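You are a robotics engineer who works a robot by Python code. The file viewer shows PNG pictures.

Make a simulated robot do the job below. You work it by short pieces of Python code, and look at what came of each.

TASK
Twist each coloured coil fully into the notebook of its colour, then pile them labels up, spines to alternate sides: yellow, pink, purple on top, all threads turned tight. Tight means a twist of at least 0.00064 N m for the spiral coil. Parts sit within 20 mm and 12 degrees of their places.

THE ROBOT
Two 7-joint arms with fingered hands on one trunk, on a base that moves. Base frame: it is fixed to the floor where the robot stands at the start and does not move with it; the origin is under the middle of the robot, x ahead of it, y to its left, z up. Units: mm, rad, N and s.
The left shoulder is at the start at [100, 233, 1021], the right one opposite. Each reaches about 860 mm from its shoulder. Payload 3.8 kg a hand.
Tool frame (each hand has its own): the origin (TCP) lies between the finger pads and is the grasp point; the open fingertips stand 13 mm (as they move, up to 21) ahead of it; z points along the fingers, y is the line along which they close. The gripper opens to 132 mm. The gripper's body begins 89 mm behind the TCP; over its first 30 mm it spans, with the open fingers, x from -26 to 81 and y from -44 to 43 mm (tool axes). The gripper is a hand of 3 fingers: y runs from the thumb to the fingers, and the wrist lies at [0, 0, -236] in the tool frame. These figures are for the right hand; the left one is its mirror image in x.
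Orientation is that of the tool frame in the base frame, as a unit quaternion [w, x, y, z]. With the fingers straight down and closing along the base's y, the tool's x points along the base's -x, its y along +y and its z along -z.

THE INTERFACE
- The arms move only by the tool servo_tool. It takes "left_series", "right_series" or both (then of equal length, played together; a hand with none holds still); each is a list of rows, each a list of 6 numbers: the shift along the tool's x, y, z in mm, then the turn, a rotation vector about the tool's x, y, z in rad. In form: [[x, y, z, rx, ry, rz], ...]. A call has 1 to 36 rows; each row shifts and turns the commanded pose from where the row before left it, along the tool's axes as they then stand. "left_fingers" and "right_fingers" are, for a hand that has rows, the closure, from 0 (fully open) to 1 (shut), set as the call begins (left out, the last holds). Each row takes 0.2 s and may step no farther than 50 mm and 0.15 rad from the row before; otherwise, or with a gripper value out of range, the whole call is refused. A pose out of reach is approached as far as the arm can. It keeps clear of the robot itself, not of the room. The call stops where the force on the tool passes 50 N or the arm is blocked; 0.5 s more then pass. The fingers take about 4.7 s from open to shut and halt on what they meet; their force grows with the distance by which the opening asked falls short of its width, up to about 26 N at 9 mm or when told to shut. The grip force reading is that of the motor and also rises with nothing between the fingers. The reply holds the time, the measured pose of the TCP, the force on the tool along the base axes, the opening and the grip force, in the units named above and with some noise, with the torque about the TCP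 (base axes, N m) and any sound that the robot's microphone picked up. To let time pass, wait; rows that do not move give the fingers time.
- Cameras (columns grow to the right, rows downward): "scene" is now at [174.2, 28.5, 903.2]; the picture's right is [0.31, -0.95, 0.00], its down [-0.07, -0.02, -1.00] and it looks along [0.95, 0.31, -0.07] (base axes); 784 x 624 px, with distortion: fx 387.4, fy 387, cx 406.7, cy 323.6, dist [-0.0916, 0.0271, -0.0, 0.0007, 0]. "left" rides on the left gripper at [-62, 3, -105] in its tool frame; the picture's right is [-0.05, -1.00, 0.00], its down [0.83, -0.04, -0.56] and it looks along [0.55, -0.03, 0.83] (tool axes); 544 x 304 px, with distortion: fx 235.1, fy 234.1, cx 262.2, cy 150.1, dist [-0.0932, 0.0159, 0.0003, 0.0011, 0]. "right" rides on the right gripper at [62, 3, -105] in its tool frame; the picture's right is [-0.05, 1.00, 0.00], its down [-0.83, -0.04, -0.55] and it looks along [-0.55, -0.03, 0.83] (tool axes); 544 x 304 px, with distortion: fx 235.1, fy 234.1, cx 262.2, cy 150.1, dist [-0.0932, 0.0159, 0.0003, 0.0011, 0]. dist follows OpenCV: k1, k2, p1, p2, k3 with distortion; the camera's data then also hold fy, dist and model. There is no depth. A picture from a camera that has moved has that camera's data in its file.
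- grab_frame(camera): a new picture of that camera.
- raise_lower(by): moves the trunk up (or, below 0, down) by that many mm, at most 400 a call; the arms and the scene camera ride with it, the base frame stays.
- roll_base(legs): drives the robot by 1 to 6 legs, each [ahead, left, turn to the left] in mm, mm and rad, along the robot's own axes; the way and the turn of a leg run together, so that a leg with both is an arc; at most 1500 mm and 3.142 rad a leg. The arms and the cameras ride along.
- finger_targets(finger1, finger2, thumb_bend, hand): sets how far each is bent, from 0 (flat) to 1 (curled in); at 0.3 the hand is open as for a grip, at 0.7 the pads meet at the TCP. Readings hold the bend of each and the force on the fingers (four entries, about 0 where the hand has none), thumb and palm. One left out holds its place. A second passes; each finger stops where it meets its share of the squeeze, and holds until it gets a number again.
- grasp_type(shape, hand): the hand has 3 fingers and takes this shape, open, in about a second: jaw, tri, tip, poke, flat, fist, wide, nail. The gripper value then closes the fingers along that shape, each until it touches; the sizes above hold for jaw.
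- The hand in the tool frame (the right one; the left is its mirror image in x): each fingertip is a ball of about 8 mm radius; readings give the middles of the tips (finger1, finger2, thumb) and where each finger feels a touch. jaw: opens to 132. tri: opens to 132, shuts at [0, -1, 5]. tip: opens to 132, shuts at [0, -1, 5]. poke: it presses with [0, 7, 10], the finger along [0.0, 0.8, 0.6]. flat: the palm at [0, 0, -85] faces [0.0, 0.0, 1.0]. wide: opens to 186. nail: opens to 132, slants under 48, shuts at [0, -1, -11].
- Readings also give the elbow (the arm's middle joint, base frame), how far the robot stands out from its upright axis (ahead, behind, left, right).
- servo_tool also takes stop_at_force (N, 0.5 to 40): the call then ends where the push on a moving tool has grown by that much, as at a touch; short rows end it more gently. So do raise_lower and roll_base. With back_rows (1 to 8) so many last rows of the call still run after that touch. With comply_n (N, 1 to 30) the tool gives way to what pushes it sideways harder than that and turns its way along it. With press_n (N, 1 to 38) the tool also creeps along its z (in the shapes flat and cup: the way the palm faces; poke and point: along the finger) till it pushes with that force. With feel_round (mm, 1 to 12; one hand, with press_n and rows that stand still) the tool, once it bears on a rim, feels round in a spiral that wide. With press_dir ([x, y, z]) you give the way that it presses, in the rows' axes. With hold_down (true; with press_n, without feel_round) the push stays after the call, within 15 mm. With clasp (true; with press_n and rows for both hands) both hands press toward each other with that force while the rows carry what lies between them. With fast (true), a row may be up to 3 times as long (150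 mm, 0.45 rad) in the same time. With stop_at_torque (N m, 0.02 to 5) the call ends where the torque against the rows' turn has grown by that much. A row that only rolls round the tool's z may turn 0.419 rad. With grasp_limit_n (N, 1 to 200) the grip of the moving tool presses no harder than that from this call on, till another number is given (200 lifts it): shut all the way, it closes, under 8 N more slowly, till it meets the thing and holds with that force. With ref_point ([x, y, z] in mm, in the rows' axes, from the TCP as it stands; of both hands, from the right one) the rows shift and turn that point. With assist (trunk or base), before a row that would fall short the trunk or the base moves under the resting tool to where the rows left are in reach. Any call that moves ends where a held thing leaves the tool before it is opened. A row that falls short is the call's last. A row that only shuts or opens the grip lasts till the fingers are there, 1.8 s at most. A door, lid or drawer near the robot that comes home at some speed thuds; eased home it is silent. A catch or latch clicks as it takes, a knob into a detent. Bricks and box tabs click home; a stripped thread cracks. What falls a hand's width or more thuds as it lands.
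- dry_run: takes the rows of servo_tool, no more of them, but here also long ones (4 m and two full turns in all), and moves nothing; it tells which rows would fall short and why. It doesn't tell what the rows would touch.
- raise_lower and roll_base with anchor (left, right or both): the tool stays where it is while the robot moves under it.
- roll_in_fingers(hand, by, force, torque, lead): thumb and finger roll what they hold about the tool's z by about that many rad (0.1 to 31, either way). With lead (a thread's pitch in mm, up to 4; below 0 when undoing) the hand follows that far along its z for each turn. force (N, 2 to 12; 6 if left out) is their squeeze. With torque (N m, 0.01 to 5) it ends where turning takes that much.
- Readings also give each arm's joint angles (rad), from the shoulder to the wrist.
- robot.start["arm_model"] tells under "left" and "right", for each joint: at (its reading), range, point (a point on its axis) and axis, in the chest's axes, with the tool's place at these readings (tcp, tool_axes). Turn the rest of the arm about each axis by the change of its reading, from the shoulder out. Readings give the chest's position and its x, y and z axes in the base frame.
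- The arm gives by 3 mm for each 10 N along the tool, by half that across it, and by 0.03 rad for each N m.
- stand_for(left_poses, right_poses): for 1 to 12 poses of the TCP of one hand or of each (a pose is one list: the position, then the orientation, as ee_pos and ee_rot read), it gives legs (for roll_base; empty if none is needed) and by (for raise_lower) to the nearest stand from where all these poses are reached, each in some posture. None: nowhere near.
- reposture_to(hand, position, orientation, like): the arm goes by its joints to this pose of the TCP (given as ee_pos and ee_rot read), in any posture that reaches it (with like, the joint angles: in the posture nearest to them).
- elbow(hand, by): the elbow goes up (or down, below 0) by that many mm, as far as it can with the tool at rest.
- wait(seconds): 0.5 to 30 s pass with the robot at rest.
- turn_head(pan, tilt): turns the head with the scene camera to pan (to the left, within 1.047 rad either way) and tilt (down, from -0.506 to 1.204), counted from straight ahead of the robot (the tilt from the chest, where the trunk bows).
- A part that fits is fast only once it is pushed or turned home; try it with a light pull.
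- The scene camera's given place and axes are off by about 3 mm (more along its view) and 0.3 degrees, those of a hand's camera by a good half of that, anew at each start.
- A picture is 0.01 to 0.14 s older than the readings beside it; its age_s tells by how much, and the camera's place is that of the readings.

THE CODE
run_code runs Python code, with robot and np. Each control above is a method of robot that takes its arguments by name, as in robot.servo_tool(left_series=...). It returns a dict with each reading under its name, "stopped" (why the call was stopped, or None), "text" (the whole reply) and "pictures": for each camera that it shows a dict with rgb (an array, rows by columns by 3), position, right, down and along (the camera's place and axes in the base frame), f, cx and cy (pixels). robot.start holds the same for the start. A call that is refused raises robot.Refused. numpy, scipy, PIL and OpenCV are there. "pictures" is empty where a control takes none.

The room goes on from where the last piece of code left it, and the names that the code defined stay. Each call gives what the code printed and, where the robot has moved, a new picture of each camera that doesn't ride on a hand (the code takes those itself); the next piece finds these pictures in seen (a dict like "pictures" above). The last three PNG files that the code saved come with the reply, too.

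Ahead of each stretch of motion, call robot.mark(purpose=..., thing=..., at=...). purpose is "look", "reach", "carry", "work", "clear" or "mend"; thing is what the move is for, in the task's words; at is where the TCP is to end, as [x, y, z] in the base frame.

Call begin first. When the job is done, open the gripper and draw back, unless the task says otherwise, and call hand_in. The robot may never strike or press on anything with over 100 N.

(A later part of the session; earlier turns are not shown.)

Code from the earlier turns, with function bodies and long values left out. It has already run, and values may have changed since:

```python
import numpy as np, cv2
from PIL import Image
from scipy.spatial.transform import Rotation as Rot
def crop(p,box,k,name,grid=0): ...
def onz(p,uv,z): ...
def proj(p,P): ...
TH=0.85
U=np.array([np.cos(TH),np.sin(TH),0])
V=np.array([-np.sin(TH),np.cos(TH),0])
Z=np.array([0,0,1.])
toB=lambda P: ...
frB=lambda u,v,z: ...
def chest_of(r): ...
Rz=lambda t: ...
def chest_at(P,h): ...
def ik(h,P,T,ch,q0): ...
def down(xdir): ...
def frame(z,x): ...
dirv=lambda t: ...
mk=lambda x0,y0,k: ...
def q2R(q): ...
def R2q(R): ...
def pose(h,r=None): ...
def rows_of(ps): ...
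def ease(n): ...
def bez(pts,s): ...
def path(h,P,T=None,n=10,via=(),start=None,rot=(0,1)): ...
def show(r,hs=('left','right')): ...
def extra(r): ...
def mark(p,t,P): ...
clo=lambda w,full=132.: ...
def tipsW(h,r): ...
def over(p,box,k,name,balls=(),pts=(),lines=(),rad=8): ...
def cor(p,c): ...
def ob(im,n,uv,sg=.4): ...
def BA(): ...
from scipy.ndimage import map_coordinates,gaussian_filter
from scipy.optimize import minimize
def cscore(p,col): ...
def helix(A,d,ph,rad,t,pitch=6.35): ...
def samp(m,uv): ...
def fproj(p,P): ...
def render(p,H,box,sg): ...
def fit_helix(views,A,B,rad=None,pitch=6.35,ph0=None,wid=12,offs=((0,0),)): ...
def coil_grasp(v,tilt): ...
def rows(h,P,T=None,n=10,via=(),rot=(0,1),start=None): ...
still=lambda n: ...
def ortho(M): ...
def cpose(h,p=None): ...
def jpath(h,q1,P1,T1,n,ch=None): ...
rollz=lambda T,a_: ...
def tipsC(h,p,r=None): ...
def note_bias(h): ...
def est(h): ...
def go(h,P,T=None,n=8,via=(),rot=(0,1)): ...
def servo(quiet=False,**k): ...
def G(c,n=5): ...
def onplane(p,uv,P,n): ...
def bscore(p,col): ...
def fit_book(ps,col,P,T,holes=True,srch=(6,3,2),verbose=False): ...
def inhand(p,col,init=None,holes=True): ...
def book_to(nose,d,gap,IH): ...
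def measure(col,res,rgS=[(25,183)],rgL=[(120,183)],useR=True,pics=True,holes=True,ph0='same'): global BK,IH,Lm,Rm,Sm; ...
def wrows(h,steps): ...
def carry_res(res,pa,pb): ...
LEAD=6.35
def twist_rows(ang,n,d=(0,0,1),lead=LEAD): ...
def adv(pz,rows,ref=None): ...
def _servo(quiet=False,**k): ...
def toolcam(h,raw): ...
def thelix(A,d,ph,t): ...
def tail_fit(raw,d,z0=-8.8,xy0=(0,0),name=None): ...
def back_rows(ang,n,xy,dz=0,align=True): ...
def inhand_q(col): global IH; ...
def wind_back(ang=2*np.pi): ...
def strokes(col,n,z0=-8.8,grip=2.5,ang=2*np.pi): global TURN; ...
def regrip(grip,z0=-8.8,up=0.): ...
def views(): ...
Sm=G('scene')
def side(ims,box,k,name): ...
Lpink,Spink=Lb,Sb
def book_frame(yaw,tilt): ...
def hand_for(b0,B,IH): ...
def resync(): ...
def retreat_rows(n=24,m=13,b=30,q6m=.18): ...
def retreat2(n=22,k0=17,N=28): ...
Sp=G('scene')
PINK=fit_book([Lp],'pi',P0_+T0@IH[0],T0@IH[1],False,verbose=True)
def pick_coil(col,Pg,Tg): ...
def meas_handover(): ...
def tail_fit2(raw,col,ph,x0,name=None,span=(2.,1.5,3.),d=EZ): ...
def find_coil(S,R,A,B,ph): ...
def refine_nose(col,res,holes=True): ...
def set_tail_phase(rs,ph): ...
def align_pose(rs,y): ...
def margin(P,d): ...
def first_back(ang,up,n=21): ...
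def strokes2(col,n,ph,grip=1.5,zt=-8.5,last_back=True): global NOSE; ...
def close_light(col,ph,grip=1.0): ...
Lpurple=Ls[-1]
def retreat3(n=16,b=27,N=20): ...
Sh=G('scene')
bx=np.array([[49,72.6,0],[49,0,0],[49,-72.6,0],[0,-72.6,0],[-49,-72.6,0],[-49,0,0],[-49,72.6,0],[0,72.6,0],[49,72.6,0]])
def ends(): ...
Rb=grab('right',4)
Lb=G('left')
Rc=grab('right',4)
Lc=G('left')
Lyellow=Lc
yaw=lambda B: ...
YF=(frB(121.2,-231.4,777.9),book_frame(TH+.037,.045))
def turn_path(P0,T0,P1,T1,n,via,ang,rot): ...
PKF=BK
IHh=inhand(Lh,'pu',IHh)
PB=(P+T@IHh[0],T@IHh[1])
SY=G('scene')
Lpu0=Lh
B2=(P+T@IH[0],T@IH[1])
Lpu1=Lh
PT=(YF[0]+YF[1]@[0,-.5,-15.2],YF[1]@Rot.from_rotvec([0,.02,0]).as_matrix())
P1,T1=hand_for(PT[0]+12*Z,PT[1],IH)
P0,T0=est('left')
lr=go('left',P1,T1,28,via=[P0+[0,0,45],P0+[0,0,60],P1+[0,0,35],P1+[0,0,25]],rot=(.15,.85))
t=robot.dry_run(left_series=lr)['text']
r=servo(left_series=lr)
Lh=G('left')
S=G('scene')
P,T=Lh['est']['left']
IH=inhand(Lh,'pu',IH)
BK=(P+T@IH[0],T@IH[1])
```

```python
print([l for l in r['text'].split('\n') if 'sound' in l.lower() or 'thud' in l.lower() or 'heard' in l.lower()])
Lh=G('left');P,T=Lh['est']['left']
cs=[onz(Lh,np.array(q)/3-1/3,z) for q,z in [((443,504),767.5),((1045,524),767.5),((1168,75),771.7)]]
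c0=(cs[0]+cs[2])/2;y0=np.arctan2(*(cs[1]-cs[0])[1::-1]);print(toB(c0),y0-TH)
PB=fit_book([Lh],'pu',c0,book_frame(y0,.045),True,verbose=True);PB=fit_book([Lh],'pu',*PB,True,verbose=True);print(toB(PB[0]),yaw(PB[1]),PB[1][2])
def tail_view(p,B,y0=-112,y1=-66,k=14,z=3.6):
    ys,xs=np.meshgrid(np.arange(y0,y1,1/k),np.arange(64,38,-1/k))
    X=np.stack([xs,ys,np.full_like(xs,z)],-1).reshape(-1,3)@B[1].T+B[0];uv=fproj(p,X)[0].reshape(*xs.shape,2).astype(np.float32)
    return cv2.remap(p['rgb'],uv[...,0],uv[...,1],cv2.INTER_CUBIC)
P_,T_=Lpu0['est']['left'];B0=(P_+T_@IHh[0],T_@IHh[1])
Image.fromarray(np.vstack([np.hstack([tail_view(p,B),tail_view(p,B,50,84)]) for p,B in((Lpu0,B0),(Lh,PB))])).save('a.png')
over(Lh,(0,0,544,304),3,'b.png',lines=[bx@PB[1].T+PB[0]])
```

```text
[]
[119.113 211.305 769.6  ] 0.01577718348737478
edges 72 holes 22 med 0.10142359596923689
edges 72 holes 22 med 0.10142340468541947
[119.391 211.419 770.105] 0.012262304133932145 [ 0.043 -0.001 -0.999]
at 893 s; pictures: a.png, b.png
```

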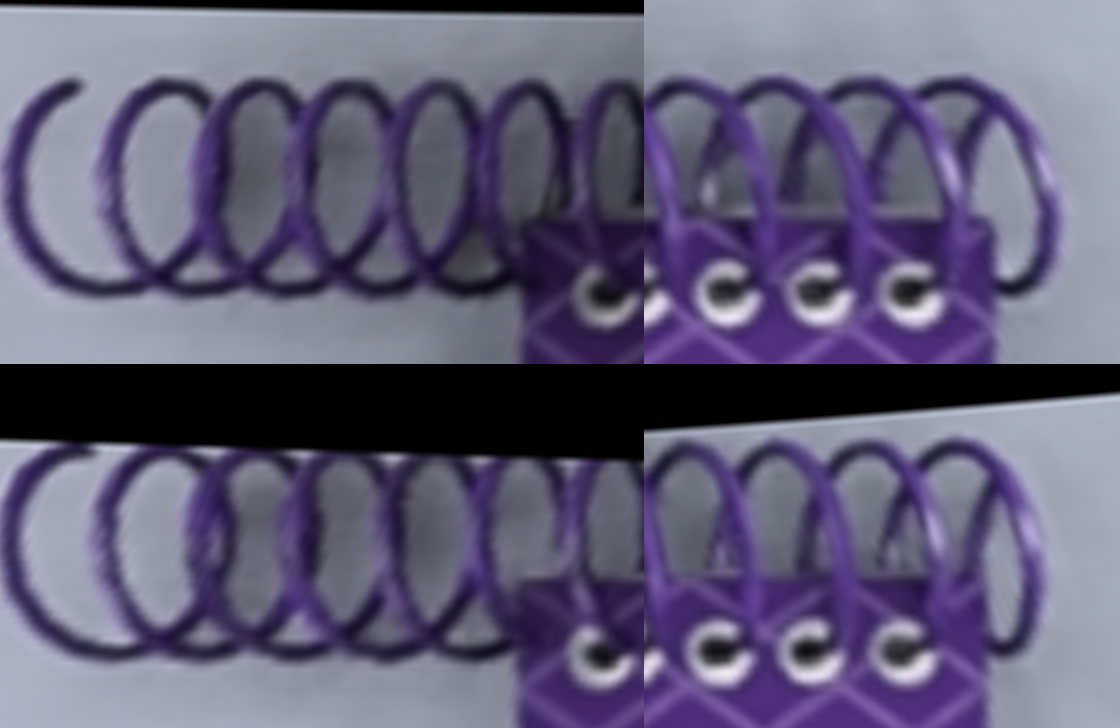

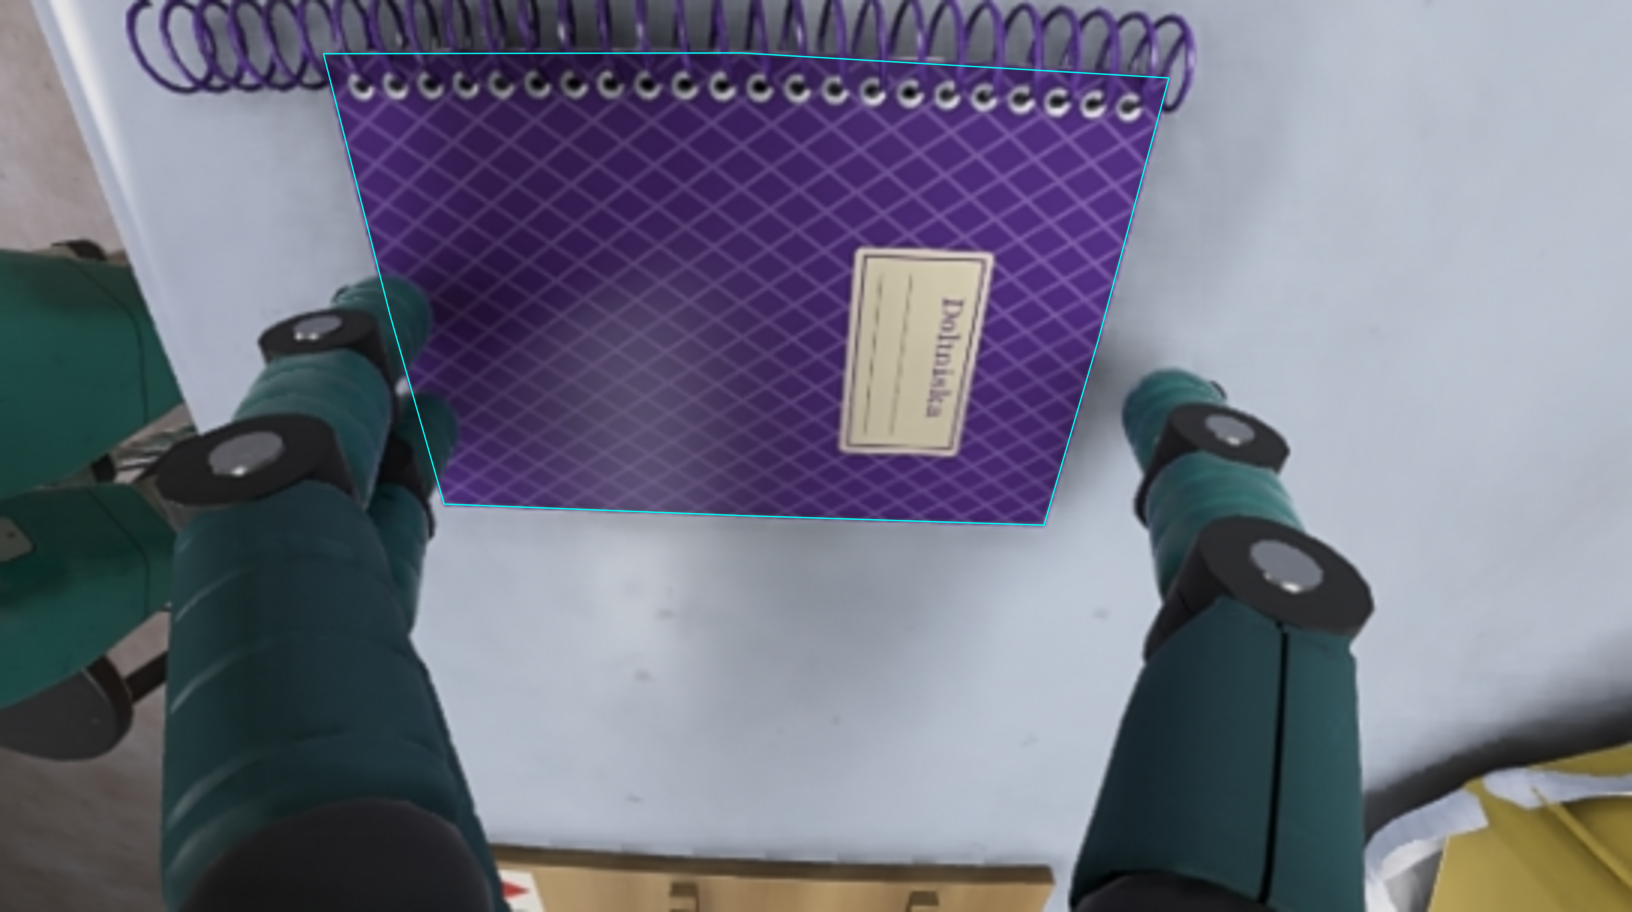

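```python
def bhelix(y0,ph,a,r_=7.3,ax=(51,3.6)):
    # a: angle along wire from tail end; angle 0 = outer side, +pi/2 = top
    return np.stack([ax[0]+r_*np.cos(ph+a),y0+a*LEAD/2/np.pi,ax[1]-r_*np.sin(ph+a)],1)
def tail_angle(p,B,name=None):
    g=gaussian_filter(np.log(p['rgb'][...,1].astype(float)+10),.5)
    a=np.arange(1,27,.08)
    def f(x):
        uv=fproj(p,bhelix(x[0],0,a,x[1],(x[2],x[3]))@B[1].T+B[0])[0];ok=uv[:,1]>.5
        return samp(g,uv[ok]).mean()+.002*((x[2]-51)**2+(x[3]-3.6)**2*5)
    y0=min(np.arange(-109.5,-103.1,.3),key=lambda y:f([y,7.3,51,3.6]))
    x=minimize(f,[y0,7.3,51,3.6],method='Nelder-Mead',options=dict(initial_simplex=np.vstack([[y0,7.3,51,3.6],np.array([y0,7.3,51,3.6])+np.eye(4)*.3]))).x
    aa=np.arange(-1.6,1.0,.1);uv=fproj(p,bhelix(x[0],0,aa,x[1],(x[2],x[3]))@B[1].T+B[0])[0]
    v=samp(p['rgb'][...,1].astype(float),uv)
    print(x,'\n',dict(zip(aa.round(1).tolist(),v.round(0).tolist())),uv[12:17,1])
    return x
def bk(p,col,init):
    o=fit_book([p],col,*init,True);return fit_book([p],col,*o,True)
B1=bk(Lpu1,'pu',B2)
for p,B in((Lpu0,B0),(Lpu1,B1),(Lh,PB)): tail_angle(p,B)
ims=[]
for p,B in((Lpu0,B0),(Lpu1,B1),(Lh,PB)):
    u,v=proj(p,B[0]+B[1]@[55,-104,3.6])[0].astype(int);ims.append(np.array(Image.fromarray(p['rgb']).crop((u-20,v-14,u+20,v+28)).resize((520,546),Image.BICUBIC)))
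Image.fromarray(np.hstack(ims)).save('a.png')
```

```text
[-105.877    7.129   50.667    3.335] 
 {-1.6: 152.0, -1.5: 151.0, -1.4: 149.0, -1.3: 149.0, -1.2: 151.0, -1.1: 144.0, -1.0: 115.0, -0.9: 52.0, -0.8: 47.0, -0.7: 87.0, -0.6: 141.0, -0.5: 161.0, -0.4: 163.0, -0.3: 164.0, -0.2: 165.0, -0.1: 160.0, 0.0: 124.0, 0.1: 72.0, 0.2: 42.0, 0.3: 40.0, 0.4: 41.0, 0.5: 42.0, 0.6: 43.0, 0.7: 45.0, 0.8: 51.0, 0.9: 52.0} [13.298 12.877 12.602 12.48  12.514]
[-105.885    7.122   50.59     3.14 ] 
 {-1.6: 160.0, -1.5: 158.0, -1.4: 159.0, -1.3: 156.0, -1.2: 149.0, -1.1: 150.0, -1.0: 152.0, -0.9: 153.0, -0.8: 133.0, -0.7: 48.0, -0.6: 46.0, -0.5: 113.0, -0.4: 165.0, -0.3: 166.0, -0.2: 146.0, -0.1: 73.0, 0.0: 41.0, 0.1: 42.0, 0.2: 43.0, 0.3: 45.0, 0.4: 45.0, 0.5: 45.0, 0.6: 43.0, 0.7: 47.0, 0.8: 45.0, 0.9: 41.0} [19.033 18.576 18.279 18.146 18.183]
[-105.855    7.117   50.632    3.233] 
 {-1.6: 161.0, -1.5: 158.0, -1.4: 156.0, -1.3: 156.0, -1.2: 156.0, -1.1: 159.0, -1.0: 161.0, -0.9: 142.0, -0.8: 87.0, -0.7: 32.0, -0.6: 66.0, -0.5: 139.0, -0.4: 168.0, -0.3: 169.0, -0.2: 125.0, -0.1: 72.0, 0.0: 46.0, 0.1: 37.0, 0.2: 41.0, 0.3: 41.0, 0.4: 40.0, 0.5: 37.0, 0.6: 43.0, 0.7: 39.0, 0.8: 44.0, 0.9: 47.0} [2.003 1.518 1.171 0.966 0.91 ]
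at 893 s; pictures: a.png
```

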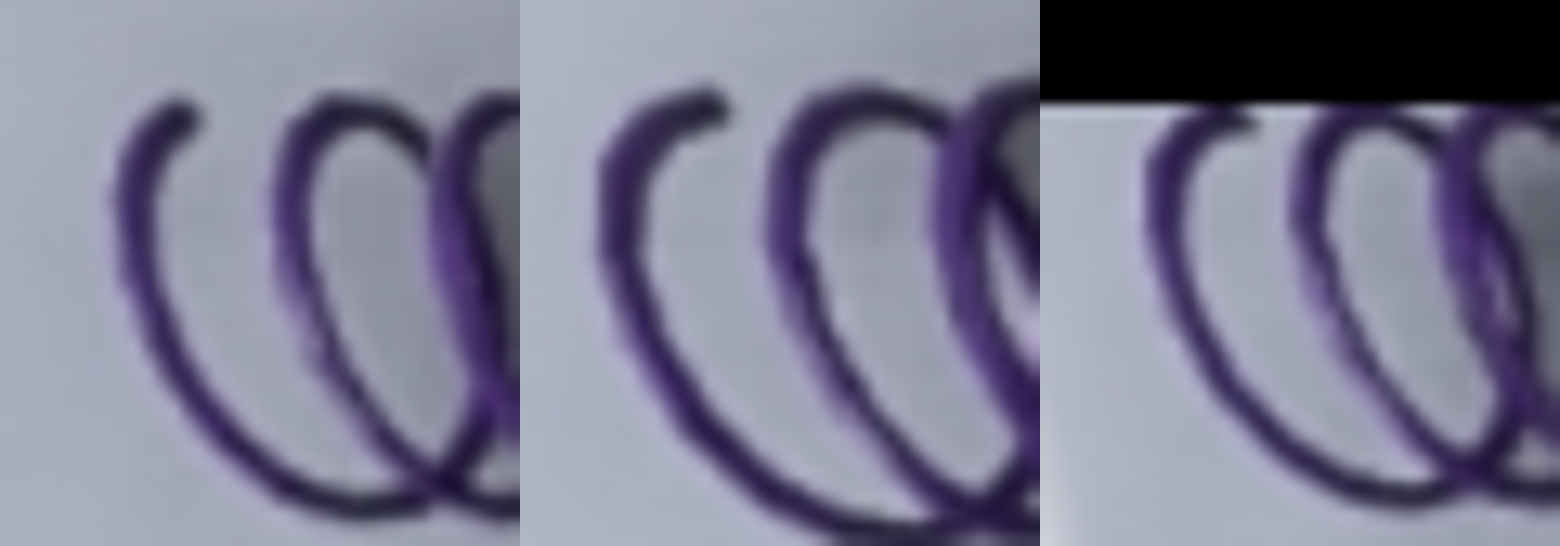

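```python
def end_angle(p,B,end,a0,ch=None,sg=None,yr=None):
    # end: -1 tail, +1 nose. angle 0 outer, pi/2 top; grows when tightening
    yc=-105.5 if end<0 else 78
    uv,z=fproj(p,np.array([[51,y,3.6] for y in yc-end*np.arange(-2,9.)])@B[1].T+B[0])
    M=np.zeros(p['rgb'].shape[:2],np.uint8)
    for q,zz in zip(uv,z): cv2.circle(M,(int(q[0]),int(q[1])),int(10.5*p['f']/zz),1,-1)
    ys,xs=np.nonzero(M);box=(max(xs.min()-6,0),max(ys.min()-6,0),xs.max()+7,ys.max()+7);M=M[box[1]:box[3],box[0]:box[2]]>0
    A=np.log(p['rgb'][box[1]:box[3],box[0]:box[2]].astype(float)+30);I=(A-gaussian_filter(A,(2.5,2.5,0)))[M];Q,_=np.linalg.qr(I-I.mean(0))
    sg=sg or float(np.hypot(.5,.4*p['f']/z.mean()));t=np.arange(0,30,.03)
    def H(x): return bhelix(x[0]+x[4]*1.0106,x[4],-end*t,x[1],(x[2],x[3]))@B[1].T+B[0]
    def f(x):
        J=render(p,H(x),box,sg);v=(J-gaussian_filter(J,2.5))[M];v-=v.mean();return -np.linalg.norm(Q.T@v)/np.linalg.norm(v)+.02*(x[1]-7.2)**2+.003*((x[2]-50.8)**2+(x[3]-3.5)**2)
    c=sorted((f([y,7.2,50.8,3.5,a0]),y) for y in yc-a0*1.01+np.arange(-3,3.1,.4))
    x0=np.array([c[0][1],7.2,50.8,3.5,a0]);o=minimize(f,x0,method='Nelder-Mead',options=dict(initial_simplex=np.vstack([x0,x0+np.eye(5)*.3]),xatol=.005,fatol=1e-5));x=o.x
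    x[4]=min(x[4]+np.arange(-1.2,1.2,.02),key=lambda a:f([*x[:4],a]))
    o=minimize(f,x,method='Nelder-Mead',options=dict(initial_simplex=np.vstack([x,x+np.eye(5)*.1]),xatol=.003,fatol=1e-6));x=o.x
    over(p,box,max(4,440//(box[3]-box[1])),'/tmp/t.jpg',lines=[H(x)[:330:3]]);im=Image.open('/tmp/t.jpg');im=np.array(im.resize((int(im.width*400/im.height),400)))
    return dict(ang=round(float(x[4]),3),y=round(float(x[0]+x[4]*1.0106),2),r=x[1:4].round(2),sc=round(-o.fun,2)),im
def as_tool(raw):
    if 'est' in raw: return raw,raw['est']['left']
    return toolcam('left',raw),(np.zeros(3),np.eye(3))
ims=[]
for nm,raw_,col,z0,end,a0 in(('yellow stop',Lyellow,'ye',1.5,1,1.3),('yellow stop b',Lb,'ye',1.2,1,1.3),('pink stop',Lpink,'pi',-1,1,1.3),('purple stop',Lpurple,'pu',-1,1,4.7)):
    p,(P_,T_)=as_tool(raw_);B=bk(p,col,(P_+T_@[-1,-1.5,z0],T_));o,im=end_angle(p,B,end,a0);ims.append(im);print(nm,o,T_.T@(B[0]-P_))
Image.fromarray(np.hstack(ims)).save('a.png');ims=[]
for nm,p,B in(('pu0',Lpu0,B0),('pu1',Lpu1,B1),('pu now',Lh,PB)):
    o,im=end_angle(p,B,-1,0);o2,im2=end_angle(p,B,1,5.3);ims.append(im2);print(nm,o,o2)
Image.fromarray(np.hstack(ims)).save('b.png');ims=[]
S=G('scene',8)
for nm,B,end,a0 in(('ye tail',YF,-1,2.5),('ye nose',YF,1,1.3),('pi tail',PKF,-1,2.5),('pi nose',PKF,1,1.3)):
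    o,im=end_angle(S,B,end,a0);ims.append(im);print(nm,o)
Image.fromarray(np.hstack(ims)).save('c.png')
```

```text
yellow stop {'ang': 2.383, 'y': 78.14, 'r': array([ 6.49, 51.29,  3.04]), 'sc': np.float64(0.63)} [-1.714 -1.976  1.562]
yellow stop b {'ang': 2.389, 'y': 78.08, 'r': array([ 6.47, 51.2 ,  2.95]), 'sc': np.float64(0.65)} [-1.706 -2.057  1.459]
pink stop {'ang': 2.484, 'y': 78.41, 'r': array([ 6.06, 51.65,  2.66]), 'sc': np.float64(0.66)} [ 1.486 -0.118  0.528]
purple stop {'ang': 5.599, 'y': 77.62, 'r': array([ 7.4 , 50.74,  3.33]), 'sc': np.float64(0.53)} [-0.18   0.618 -0.177]
pu0 {'ang': 0.088, 'y': -105.91, 'r': array([ 7.2 , 50.67,  3.2 ]), 'sc': np.float64(0.93)} {'ang': 5.642, 'y': 78.01, 'r': array([ 7.27, 50.65,  3.59]), 'sc': np.float64(0.69)}
pu1 {'ang': -0.08, 'y': -105.92, 'r': array([ 7.2 , 50.63,  2.85]), 'sc': np.float64(0.92)} {'ang': 5.418, 'y': 77.77, 'r': array([ 7.3 , 50.66,  3.55]), 'sc': np.float64(0.71)}
pu now {'ang': -0.059, 'y': -106.36, 'r': array([ 7.19, 50.6 ,  3.48]), 'sc': np.float64(0.93)} {'ang': 5.558, 'y': 77.87, 'r': array([ 7.22, 50.81,  3.56]), 'sc': np.float64(0.65)}
ye tail {'ang': 3.003, 'y': -105.64, 'r': array([ 7.25, 50.97,  3.53]), 'sc': np.float64(0.84)}
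ye nose {'ang': 1.117, 'y': 77.09, 'r': array([ 7.28, 51.24,  3.75]), 'sc': np.float64(0.62)}
pi tail {'ang': 3.128, 'y': -104.79, 'r': array([ 7.14, 50.82,  3.7 ]), 'sc': np.float64(0.82)}
pi nose {'ang': 2.311, 'y': 77.75, 'r': array([ 7.47, 51.2 ,  3.44]), 'sc': np.float64(0.63)}
at 893 s; pictures: b.png, c.png
```

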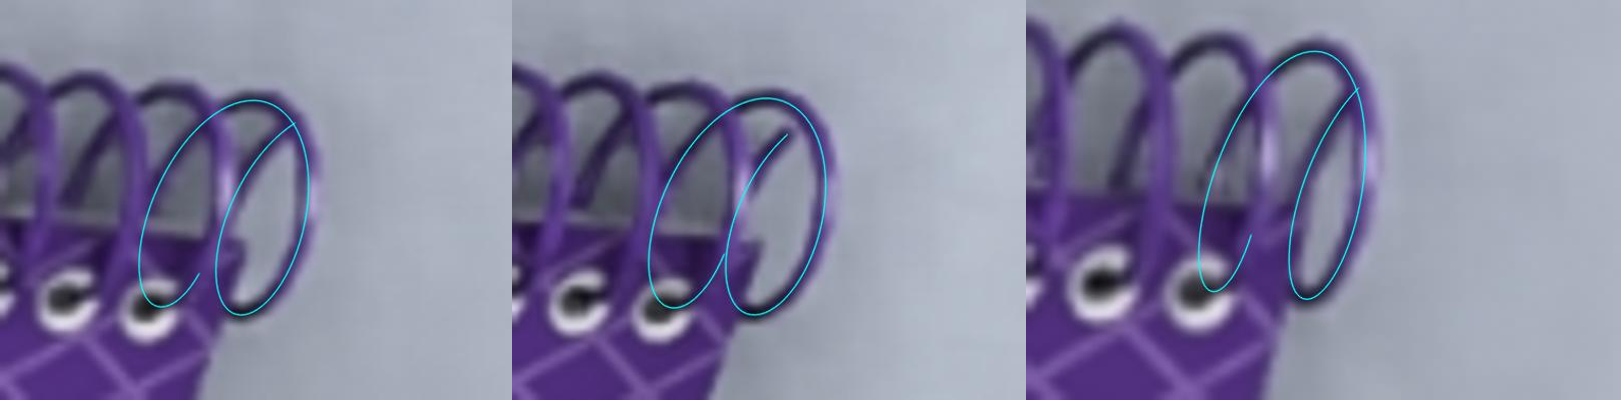

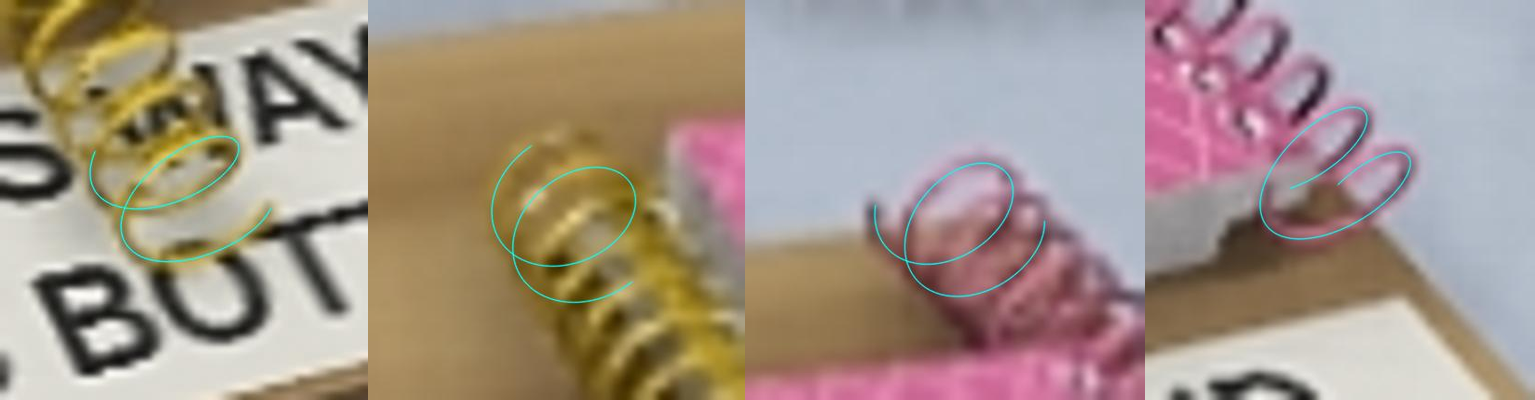

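```python
By=bk(Lc,'ye',(Lc['est']['left'][0]+Lc['est']['left'][1]@[-1,-1.5,1.5],Lc['est']['left'][1]))
ims=[]
for Rr,Ll in((Rc,Lc),(Rb,Lb)):
    Pr,Tr=Ll['est']['right'];Bw=bk(Ll,'ye',By);p=toolcam('right',Rr)
    Bt=(Tr.T@(Bw[0]-Pr),Tr.T@Bw[1])
    # shift so that the axis passes through the measured tail
    x,sc=tail_fit2(Rr,'ye',1.5 if Rr is Rc else 2.2,[-1.5,2.7,-8.5]);t0=Bt[0]+Bt[1]@[50.8,-105.5,3.5];print(x,t0)
    o,im=end_angle(p,(Bt[0]+x-t0,Bt[1]),-1,3.0,sg=1.2);print('yellow tail at stop',o);ims.append(im)
for p in(SY,S):
    o,im=end_angle(p,YF,-1,3.0);print('yellow tail now',o)
    o,im=end_angle(p,PKF,-1,3.0);print('pink tail now',o)
# pink as it lay on the table, early and late
for nm,p in(('Sp',Sp),('Sh',Sh),('Sm',Sm)):
    try:
        o,im=end_angle(p,PINK,-1,3.0);print('pink tail',nm,o)
    except Exception as ex: print(nm,ex)
ims.append(im)
Image.fromarray(np.hstack(ims)).save('a.png')
crop(Spink,(150,200,400,380),5,'b.png')
```

```text
[-0.842  2.826 -8.335] [-0.638  3.082 -6.709]
yellow tail at stop {'ang': 2.433, 'y': -105.76, 'r': array([ 7.27, 50.84,  3.53]), 'sc': np.float64(0.8)}
[-1.289  3.019 -6.552] [-0.095  3.464 -6.982]
yellow tail at stop {'ang': 2.972, 'y': -105.27, 'r': array([ 7.29, 50.81,  3.5 ]), 'sc': np.float64(0.71)}
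yellow tail now {'ang': 2.951, 'y': -105.68, 'r': array([ 7.21, 51.05,  3.54]), 'sc': np.float64(0.82)}
pink tail now {'ang': 3.049, 'y': -104.63, 'r': array([ 7.18, 50.74,  3.66]), 'sc': np.float64(0.84)}
yellow tail now {'ang': 3.003, 'y': -105.64, 'r': array([ 7.25, 50.97,  3.54]), 'sc': np.float64(0.84)}
pink tail now {'ang': 3.128, 'y': -104.86, 'r': array([ 7.14, 50.88,  3.75]), 'sc': np.float64(0.82)}
pink tail Sp {'ang': 2.985, 'y': -105.23, 'r': array([ 7.32, 52.25,  2.83]), 'sc': np.float64(0.92)}
pink tail Sh {'ang': 2.931, 'y': -105.28, 'r': array([ 7.3 , 52.28,  2.84]), 'sc': np.float64(0.93)}
pink tail Sm {'ang': 2.993, 'y': -105.18, 'r': array([ 7.3 , 52.25,  2.88]), 'sc': np.float64(0.93)}
at 893 s; pictures: a.png, b.png
```

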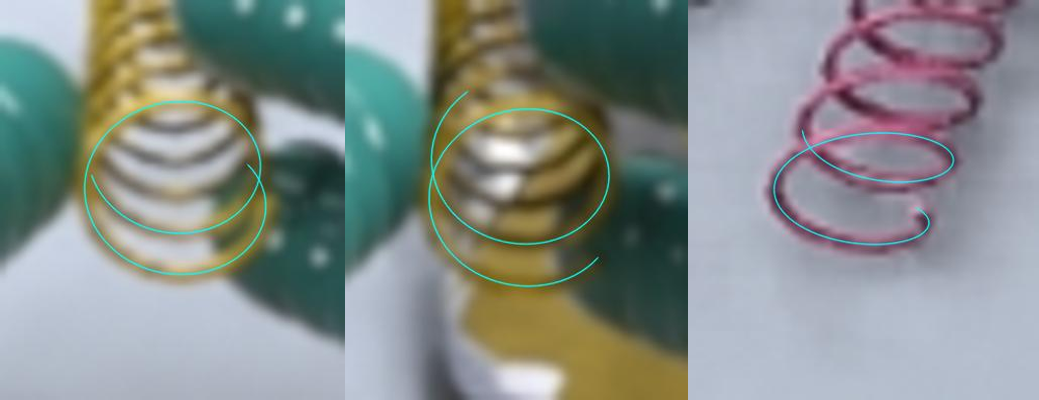

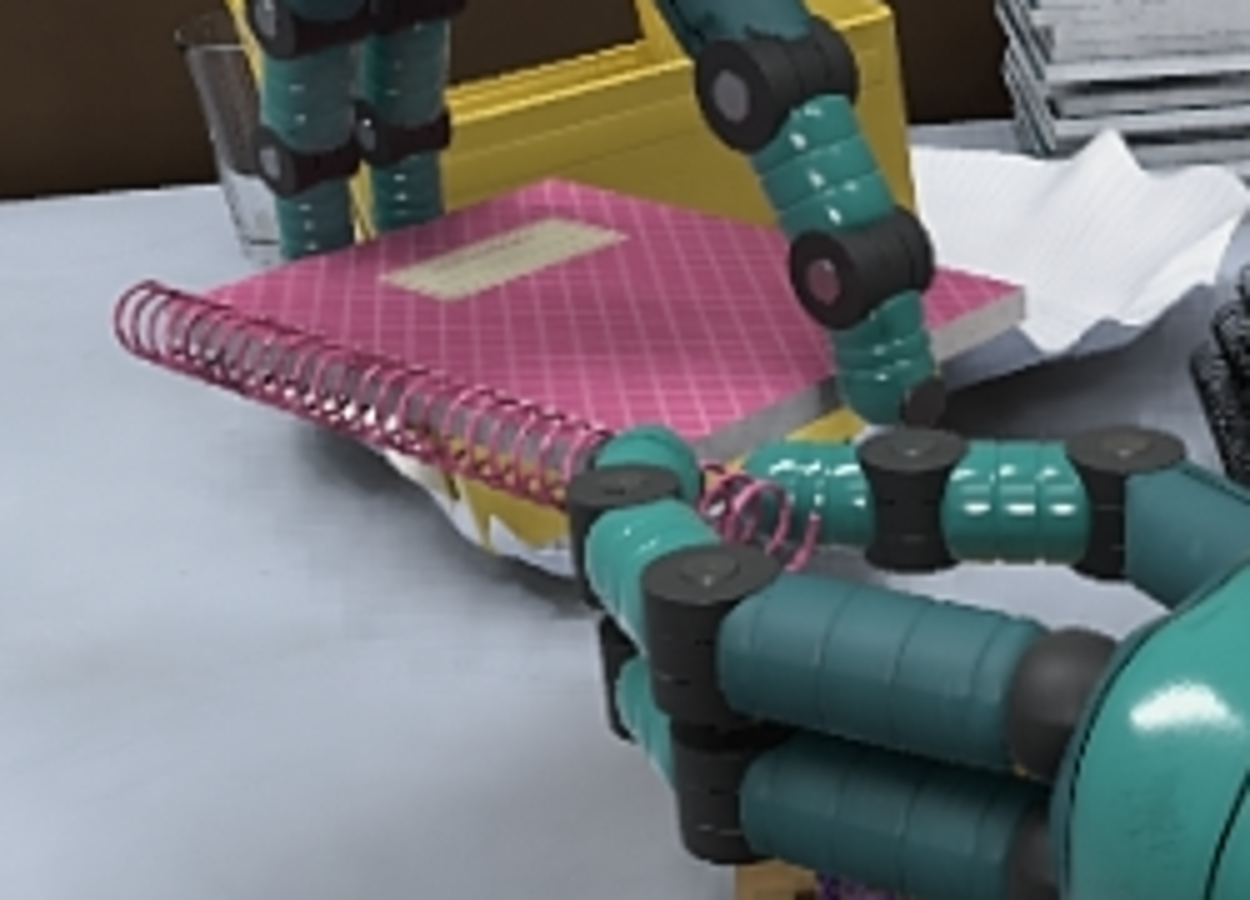

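```python
Tg2=book_frame(TH+yaw(PB[1]),0.03)@Rz(np.pi)@Rot.from_rotvec([-.012,0,0]).as_matrix()
THB=np.array([0,-85.3,-1.9]);P0,T0=est('left')
for yT in(20,35,50,65):
    C=PB[0]+PB[1]@[50.7,yT,3.5];Pc=C+15.6*Z+1.0*V-Tg2@THB
    print(yT,toB(Pc),Pc,robot.dry_run(left_series=go('left',Pc,Tg2,10))['text'])
```

```text
20 [ 53.454 262.443 783.466] [322.51  367.567 783.466] every row is in reach
left fingertips at the last pose, as now bent (base frame): [[266.0, 321.0, 778.0], [284.0, 306.0, 777.0], [369.0, 423.0, 777.0]]
35 [ 68.453 262.627 783.445] [332.271 378.957 783.445] every row is in reach
left fingertips at the last pose, as now bent (base frame): [[276.0, 333.0, 778.0], [294.0, 317.0, 778.0], [379.0, 435.0, 777.0]]
50 [ 83.452 262.811 783.424] [342.032 390.346 783.424] every row is in reach
left fingertips at the last pose, as now bent (base frame): [[285.0, 344.0, 778.0], [304.0, 328.0, 777.0], [389.0, 446.0, 777.0]]
65 [ 98.451 262.995 783.403] [351.793 401.736 783.403] every row is in reach
left fingertips at the last pose, as now bent (base frame): [[295.0, 355.0, 778.0], [313.0, 340.0, 777.0], [399.0, 457.0, 777.0]]
at 893 s; pictures: scene
```

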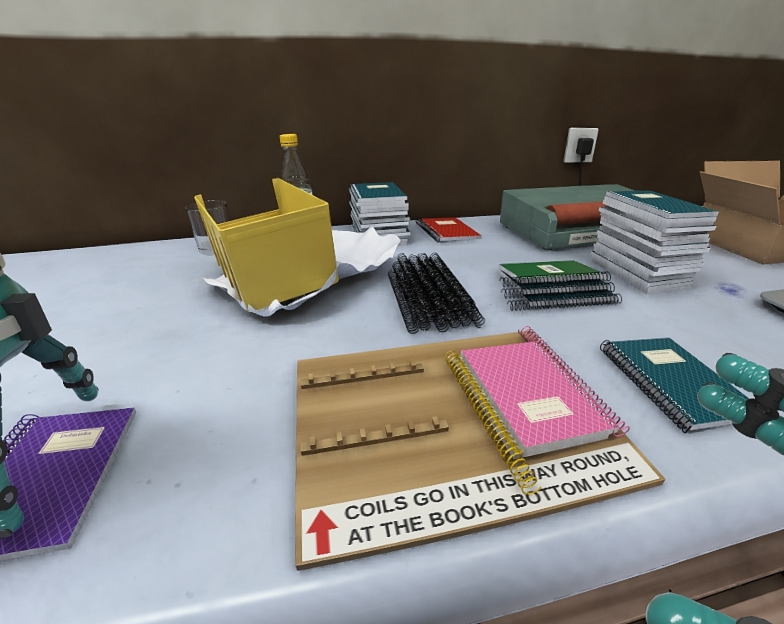

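```python
C=PB[0]+PB[1]@[50.7,15,3.5];Pc=C+15.8*Z+1.2*V-Tg2@THB
mark('mend','purple coil',Pc-4*V)
lr=go('left',Pc+4*Z,Tg2,9,via=[Pc+13*Z]);assert robot.dry_run(left_series=lr)['text'].startswith('every')
r=servo(left_series=lr,left_fingers=clo(153,186))
Lh=G('left');P,T=Lh['est']['left'];PB=bk(Lh,'pu',PB);print(toB(PB[0]),yaw(PB[1]),PB[1][2])
print('thumb in book frame',PB[1].T@(P+T@np.array(r['left_fingertips'][2])-PB[0]))
o,im=end_angle(Lh,PB,-1,0);print(o);Lr0=Lh;Br0=PB
over(Lh,(0,0,544,304),3,'a.png',lines=[bx@PB[1].T+PB[0]]);Image.fromarray(im).save('b.png')
```

```text
t 894.9 stopped None
  left P [318.5, 364.6, 786.2] q [0.001, 0.937, -0.349, -0.019] F [0.0, 0.3, 0.2] M [0.02, 0.0, 0.0] open 154.7 grip 0.1 ff [0.1, 0.1, 0.0, 0.0, 0.0, 0.0] 
      tips [[-12.1, 83.7, -0.9], [11.9, 83.9, -0.7], [-0.7, -85.4, -3.0]] J [0.674, 1.735, -1.126, 2.37, -1.974, 1.012, 1.421]
  >> left joints allow a turn about the tool's z of: [4.363, -1.571]
[119.541 211.419 769.435] 0.014755639999671888 [ 0.042  0.007 -0.999]
thumb in book frame [ 53.25   15.511 -17.173]
{'ang': -0.299, 'y': -106.42, 'r': array([ 7.13, 50.87,  2.79]), 'sc': np.float64(0.92)}
at 895 s; pictures: scene, a.png, b.png
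```

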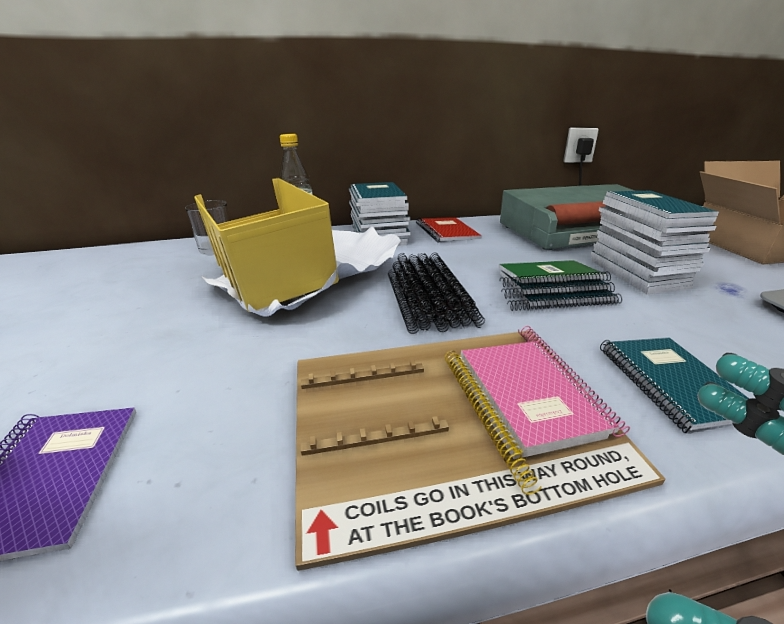

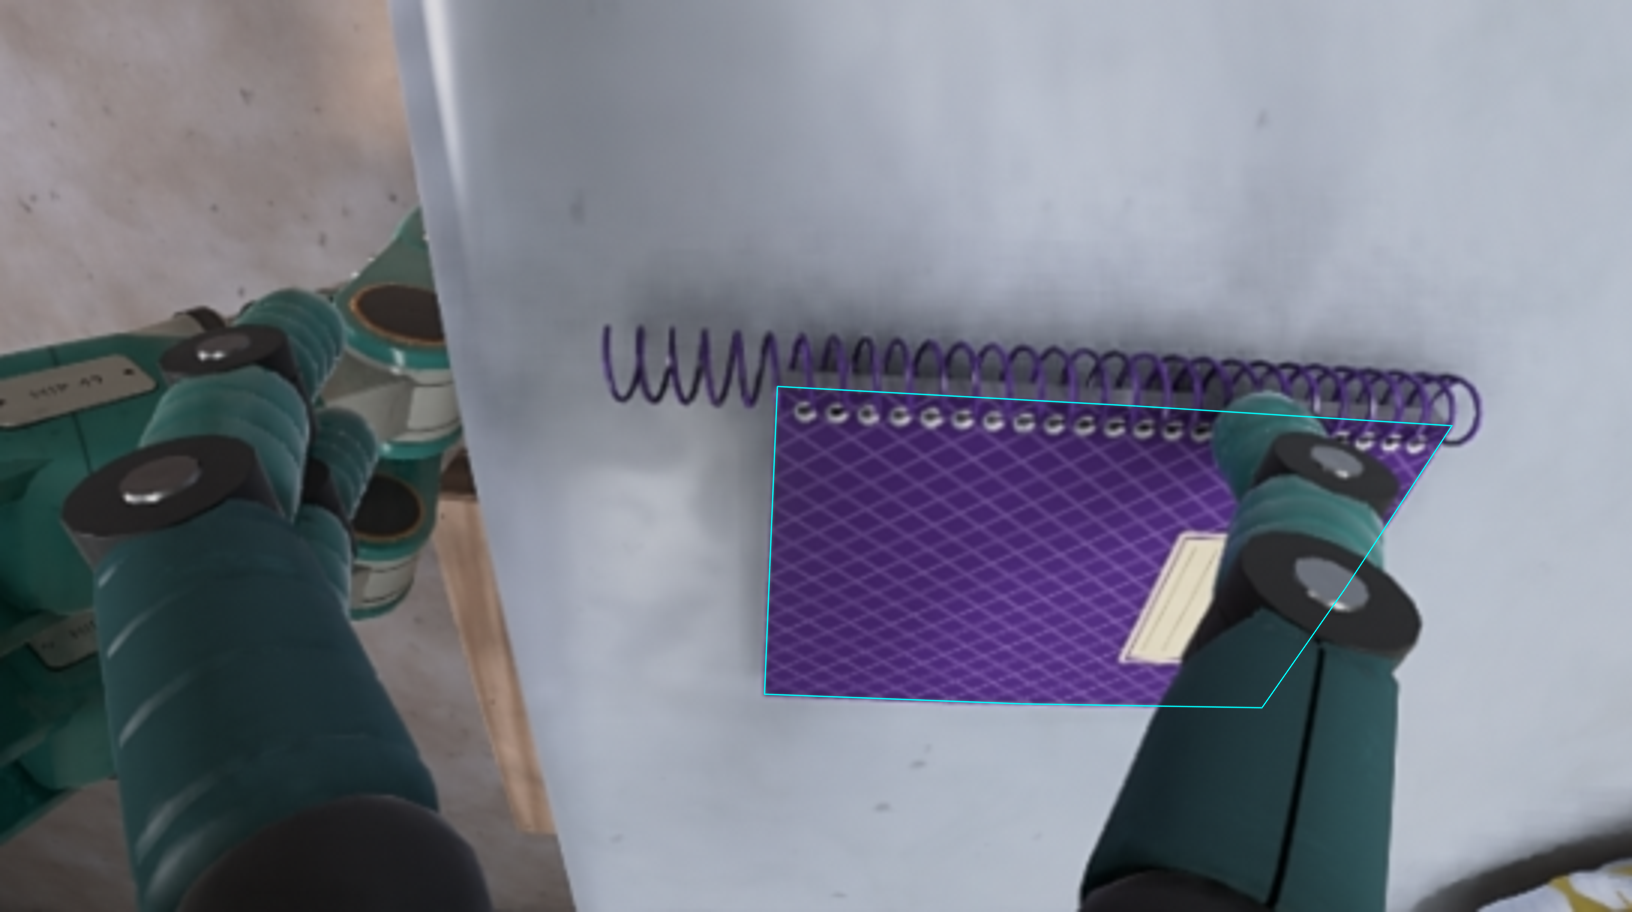

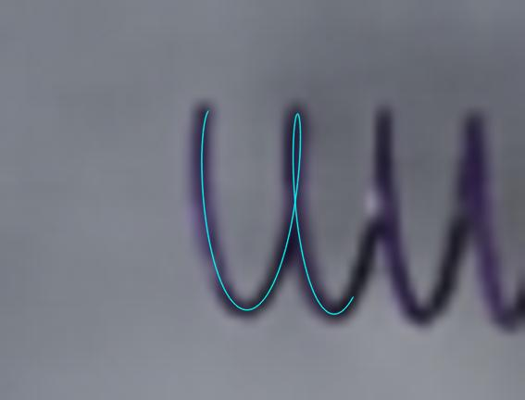

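```python
r=servo(left_series=wrows('left',[-1.5*Z-.3*V]*2+[-.7*Z-.1*V]*7),stop_at_force=2)
La_=G('left');Ba=bk(La_,'pu',PB);print(toB(Ba[0]),yaw(Ba[1]))
assert r['left_finger forces'][4]>.4 and max(r['left_finger forces'][:2])<.5
r=servo(left_series=wrows('left',[-.6*V-.3*Z,-.9*V-.2*Z,-1*V-.1*Z,-1*V-.1*Z,-.9*V-.1*Z,-.6*V])+still(3))
Lb_=G('left');Bb=bk(Lb_,'pu',(Ba[0]-2.5*V,Ba[1]));print(toB(Bb[0]),yaw(Bb[1]))
for p,B in((La_,Ba),(Lb_,Bb)):
    P,T=p['est']['left'];print('thumb in book',B[1].T@(P+T@THB-B[0]),end_angle(p,B,-1,0)[0])
side([Lr0,La_,Lb_],(190,95,270,150),6,'a.png');side([La_,Lb_],(380,105,510,175),6,'b.png')
```

```text
t 897.1 stopped stopped in row 9 (left hand): the force on the tool changed by as much as was asked; the commanded pose now lies on the row's line, as far along as the tool got
  left P [320.0, 362.6, 782.5] q [-0.002, 0.937, -0.35, -0.017] F [0.4, -0.4, 2.1] M [0.1, -0.08, 0.02] open 153.6 grip 0.0 ff [0.0, 0.0, 0.0, 0.0, 1.5, 0.0] 
      tips [[-12.1, 83.7, -0.9], [11.9, 83.9, -0.7], [0.1, -85.4, -2.5]] J [0.668, 1.721, -1.127, 2.367, -1.997, 1.014, 1.433]
  >> left_touch: [-, -, [-0.1, -86.5, 5.7]]
  >> left joints allow a turn about the tool's z of: [4.363, -1.571]
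  >> stopped in row 9 (left hand): the force on the tool changed by as much as was asked; the commanded pose now lies on the row's line, as far along as the tool got
[119.567 211.576 769.477] 0.014059533138884972
t 898.9 stopped None
  left P [323.3, 360.2, 781.3] q [-0.003, 0.937, -0.349, -0.017] F [0.0, 1.3, 1.7] M [0.16, -0.15, 0.03] open 157.1 grip 0.0 ff [0.0, 0.0, 0.0, 0.1, 2.4, 0.0] 
      tips [[-12.1, 83.7, -0.9], [11.9, 83.9, -0.7], [0.4, -84.9, -2.8]] J [0.672, 1.703, -1.124, 2.368, -2.005, 1.031, 1.45]
  >> left_mean force: [-0.14, 0.69, 3.05]
  >> left_touch: [-, -, [-2.5, -86.9, 4.5]]
  >> right_mean force: [0.13, 0.18, -0.18]
  >> left joints allow a turn about the tool's z of: [4.363, -1.571]
[119.245 209.829 769.541] 0.013838690403019993
thumb in book [ 51.11   15.252 -12.071] {'ang': -0.244, 'y': -106.33, 'r': array([ 7.11, 50.94,  2.98]), 'sc': np.float64(0.92)}
thumb in book [ 48.218  15.478 -11.162] {'ang': -0.027, 'y': -106.15, 'r': array([ 7.09, 50.83,  2.83]), 'sc': np.float64(0.93)}
at 899 s; pictures: scene, a.png, b.png
```

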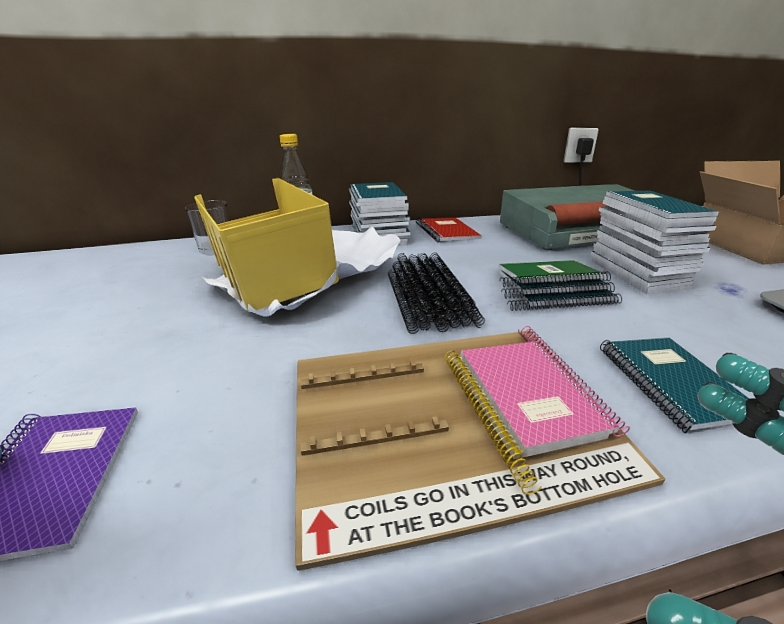

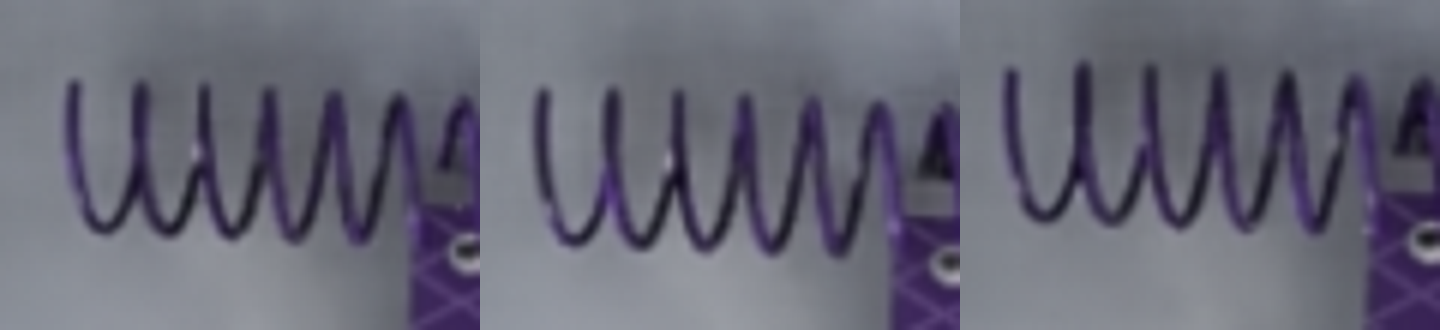

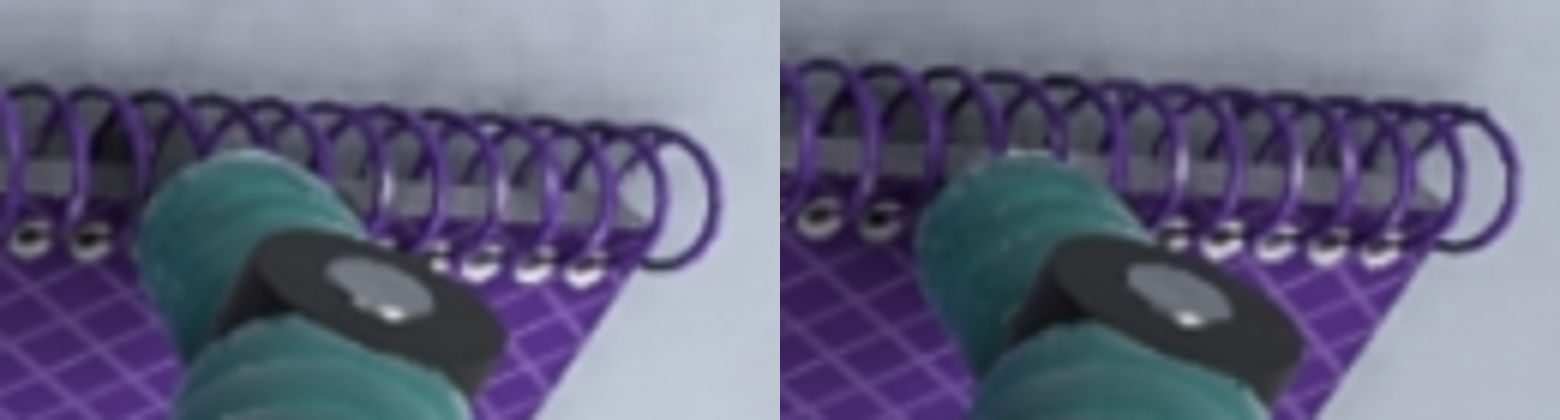

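```python
r=servo(left_series=wrows('left',[-.75*V-.1*Z]*2)+still(3))
Lc_=G('left');Bc=bk(Lc_,'pu',Bb);print(toB(Bc[0]),yaw(Bc[1]));P,T=Lc_['est']['left'];o=end_angle(Lc_,Bc,-1,0)[0];print('thumb in book',Bc[1].T@(P+T@THB-Bc[0]),o)
assert abs(o['ang']+.027)<.07
IHt=(np.array([6.0,-1.9,.2]),Rot.from_rotvec([.008,0,-.003]).as_matrix()@Rz(np.pi))
Pb,Tb=hand_for(Bc[0],book_frame(TH+yaw(Bc[1]),.044),IHt);Ph=Pb+12*Z;P0=est('left')[0]
lr=go('left',Ph,Tb,12,via=[P0+14*Z-7*V,Ph+12*Z]);assert robot.dry_run(left_series=lr)['text'].startswith('every')
mark('mend','purple notebook',Pb)
r=servo(left_series=lr)
Lh=G('left');P,T=Lh['est']['left'];PB=bk(Lh,'pu',Bc);print(toB(PB[0]),yaw(PB[1]),PB[1][2],'in hand',T.T@(PB[0]-P),Rot.from_matrix(T.T@PB[1]@Rz(np.pi)).as_rotvec())
o,im=end_angle(Lh,PB,-1,0);print('tail (0.088 at the stop)',o);Lpu2=Lh;Bpu2=PB
over(Lh,(0,0,544,304),3,'a.png',lines=[bx@PB[1].T+PB[0]],balls=(np.array(r['left_fingertips'])+[0,0,12])@T.T+P,rad=7)
```

```text
t 900.0 stopped None
  left P [323.9, 358.9, 781.8] q [-0.002, 0.938, -0.347, -0.015] F [-0.4, 0.0, 4.1] M [0.23, -0.17, 0.03] open 153.0 grip 0.1 ff [0.1, 0.0, 0.1, 0.0, 3.2, 0.0] 
      tips [[-12.1, 83.7, -0.9], [11.9, 83.9, -0.7], [0.3, -86.7, -2.4]] J [0.672, 1.703, -1.122, 2.368, -2.002, 1.026, 1.452]
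  >> left_mean force: [-0.47, 0.24, 3.22]
  >> left_touch: [-, -, [-1.5, -86.1, 5.6]]
  >> right_mean force: [0.0, -0.22, -0.13]
  >> left joints allow a turn about the tool's z of: [4.363, -1.571]
[119.65  210.279 769.466] 0.013521970754048374
thumb in book [ 46.868  14.992 -11.301] {'ang': -0.015, 'y': -106.17, 'r': array([ 7.11, 50.62,  3.18]), 'sc': np.float64(0.92)}
t 902.7 stopped None
  left P [401.2, 385.7, 780.4] q [-0.002, 0.937, -0.349, -0.023] F [1.0, 0.3, 0.0] M [0.04, -0.01, 0.0] open 153.3 grip 0.0 ff [0.1, 0.0, 0.0, 0.0, 0.0, 0.0] 
      tips [[-12.1, 83.7, -0.9], [11.9, 83.9, -0.7], [0.3, -86.7, -2.4]] J [0.81, 1.51, -1.068, 2.136, -1.871, 1.197, 1.33]
  >> left joints allow a turn about the tool's z of: [4.363, -1.745]
[119.022 210.561 770.555] 0.01232978099482862 [ 0.049  0.    -0.999] in hand [ 5.73  -1.366 10.544] [ 0.013 -0.004 -0.005]
tail (0.088 at the stop) {'ang': 0.083, 'y': -105.75, 'r': array([ 7.18, 50.69,  2.99]), 'sc': np.float64(0.93)}
at 903 s; pictures: scene, a.png
```

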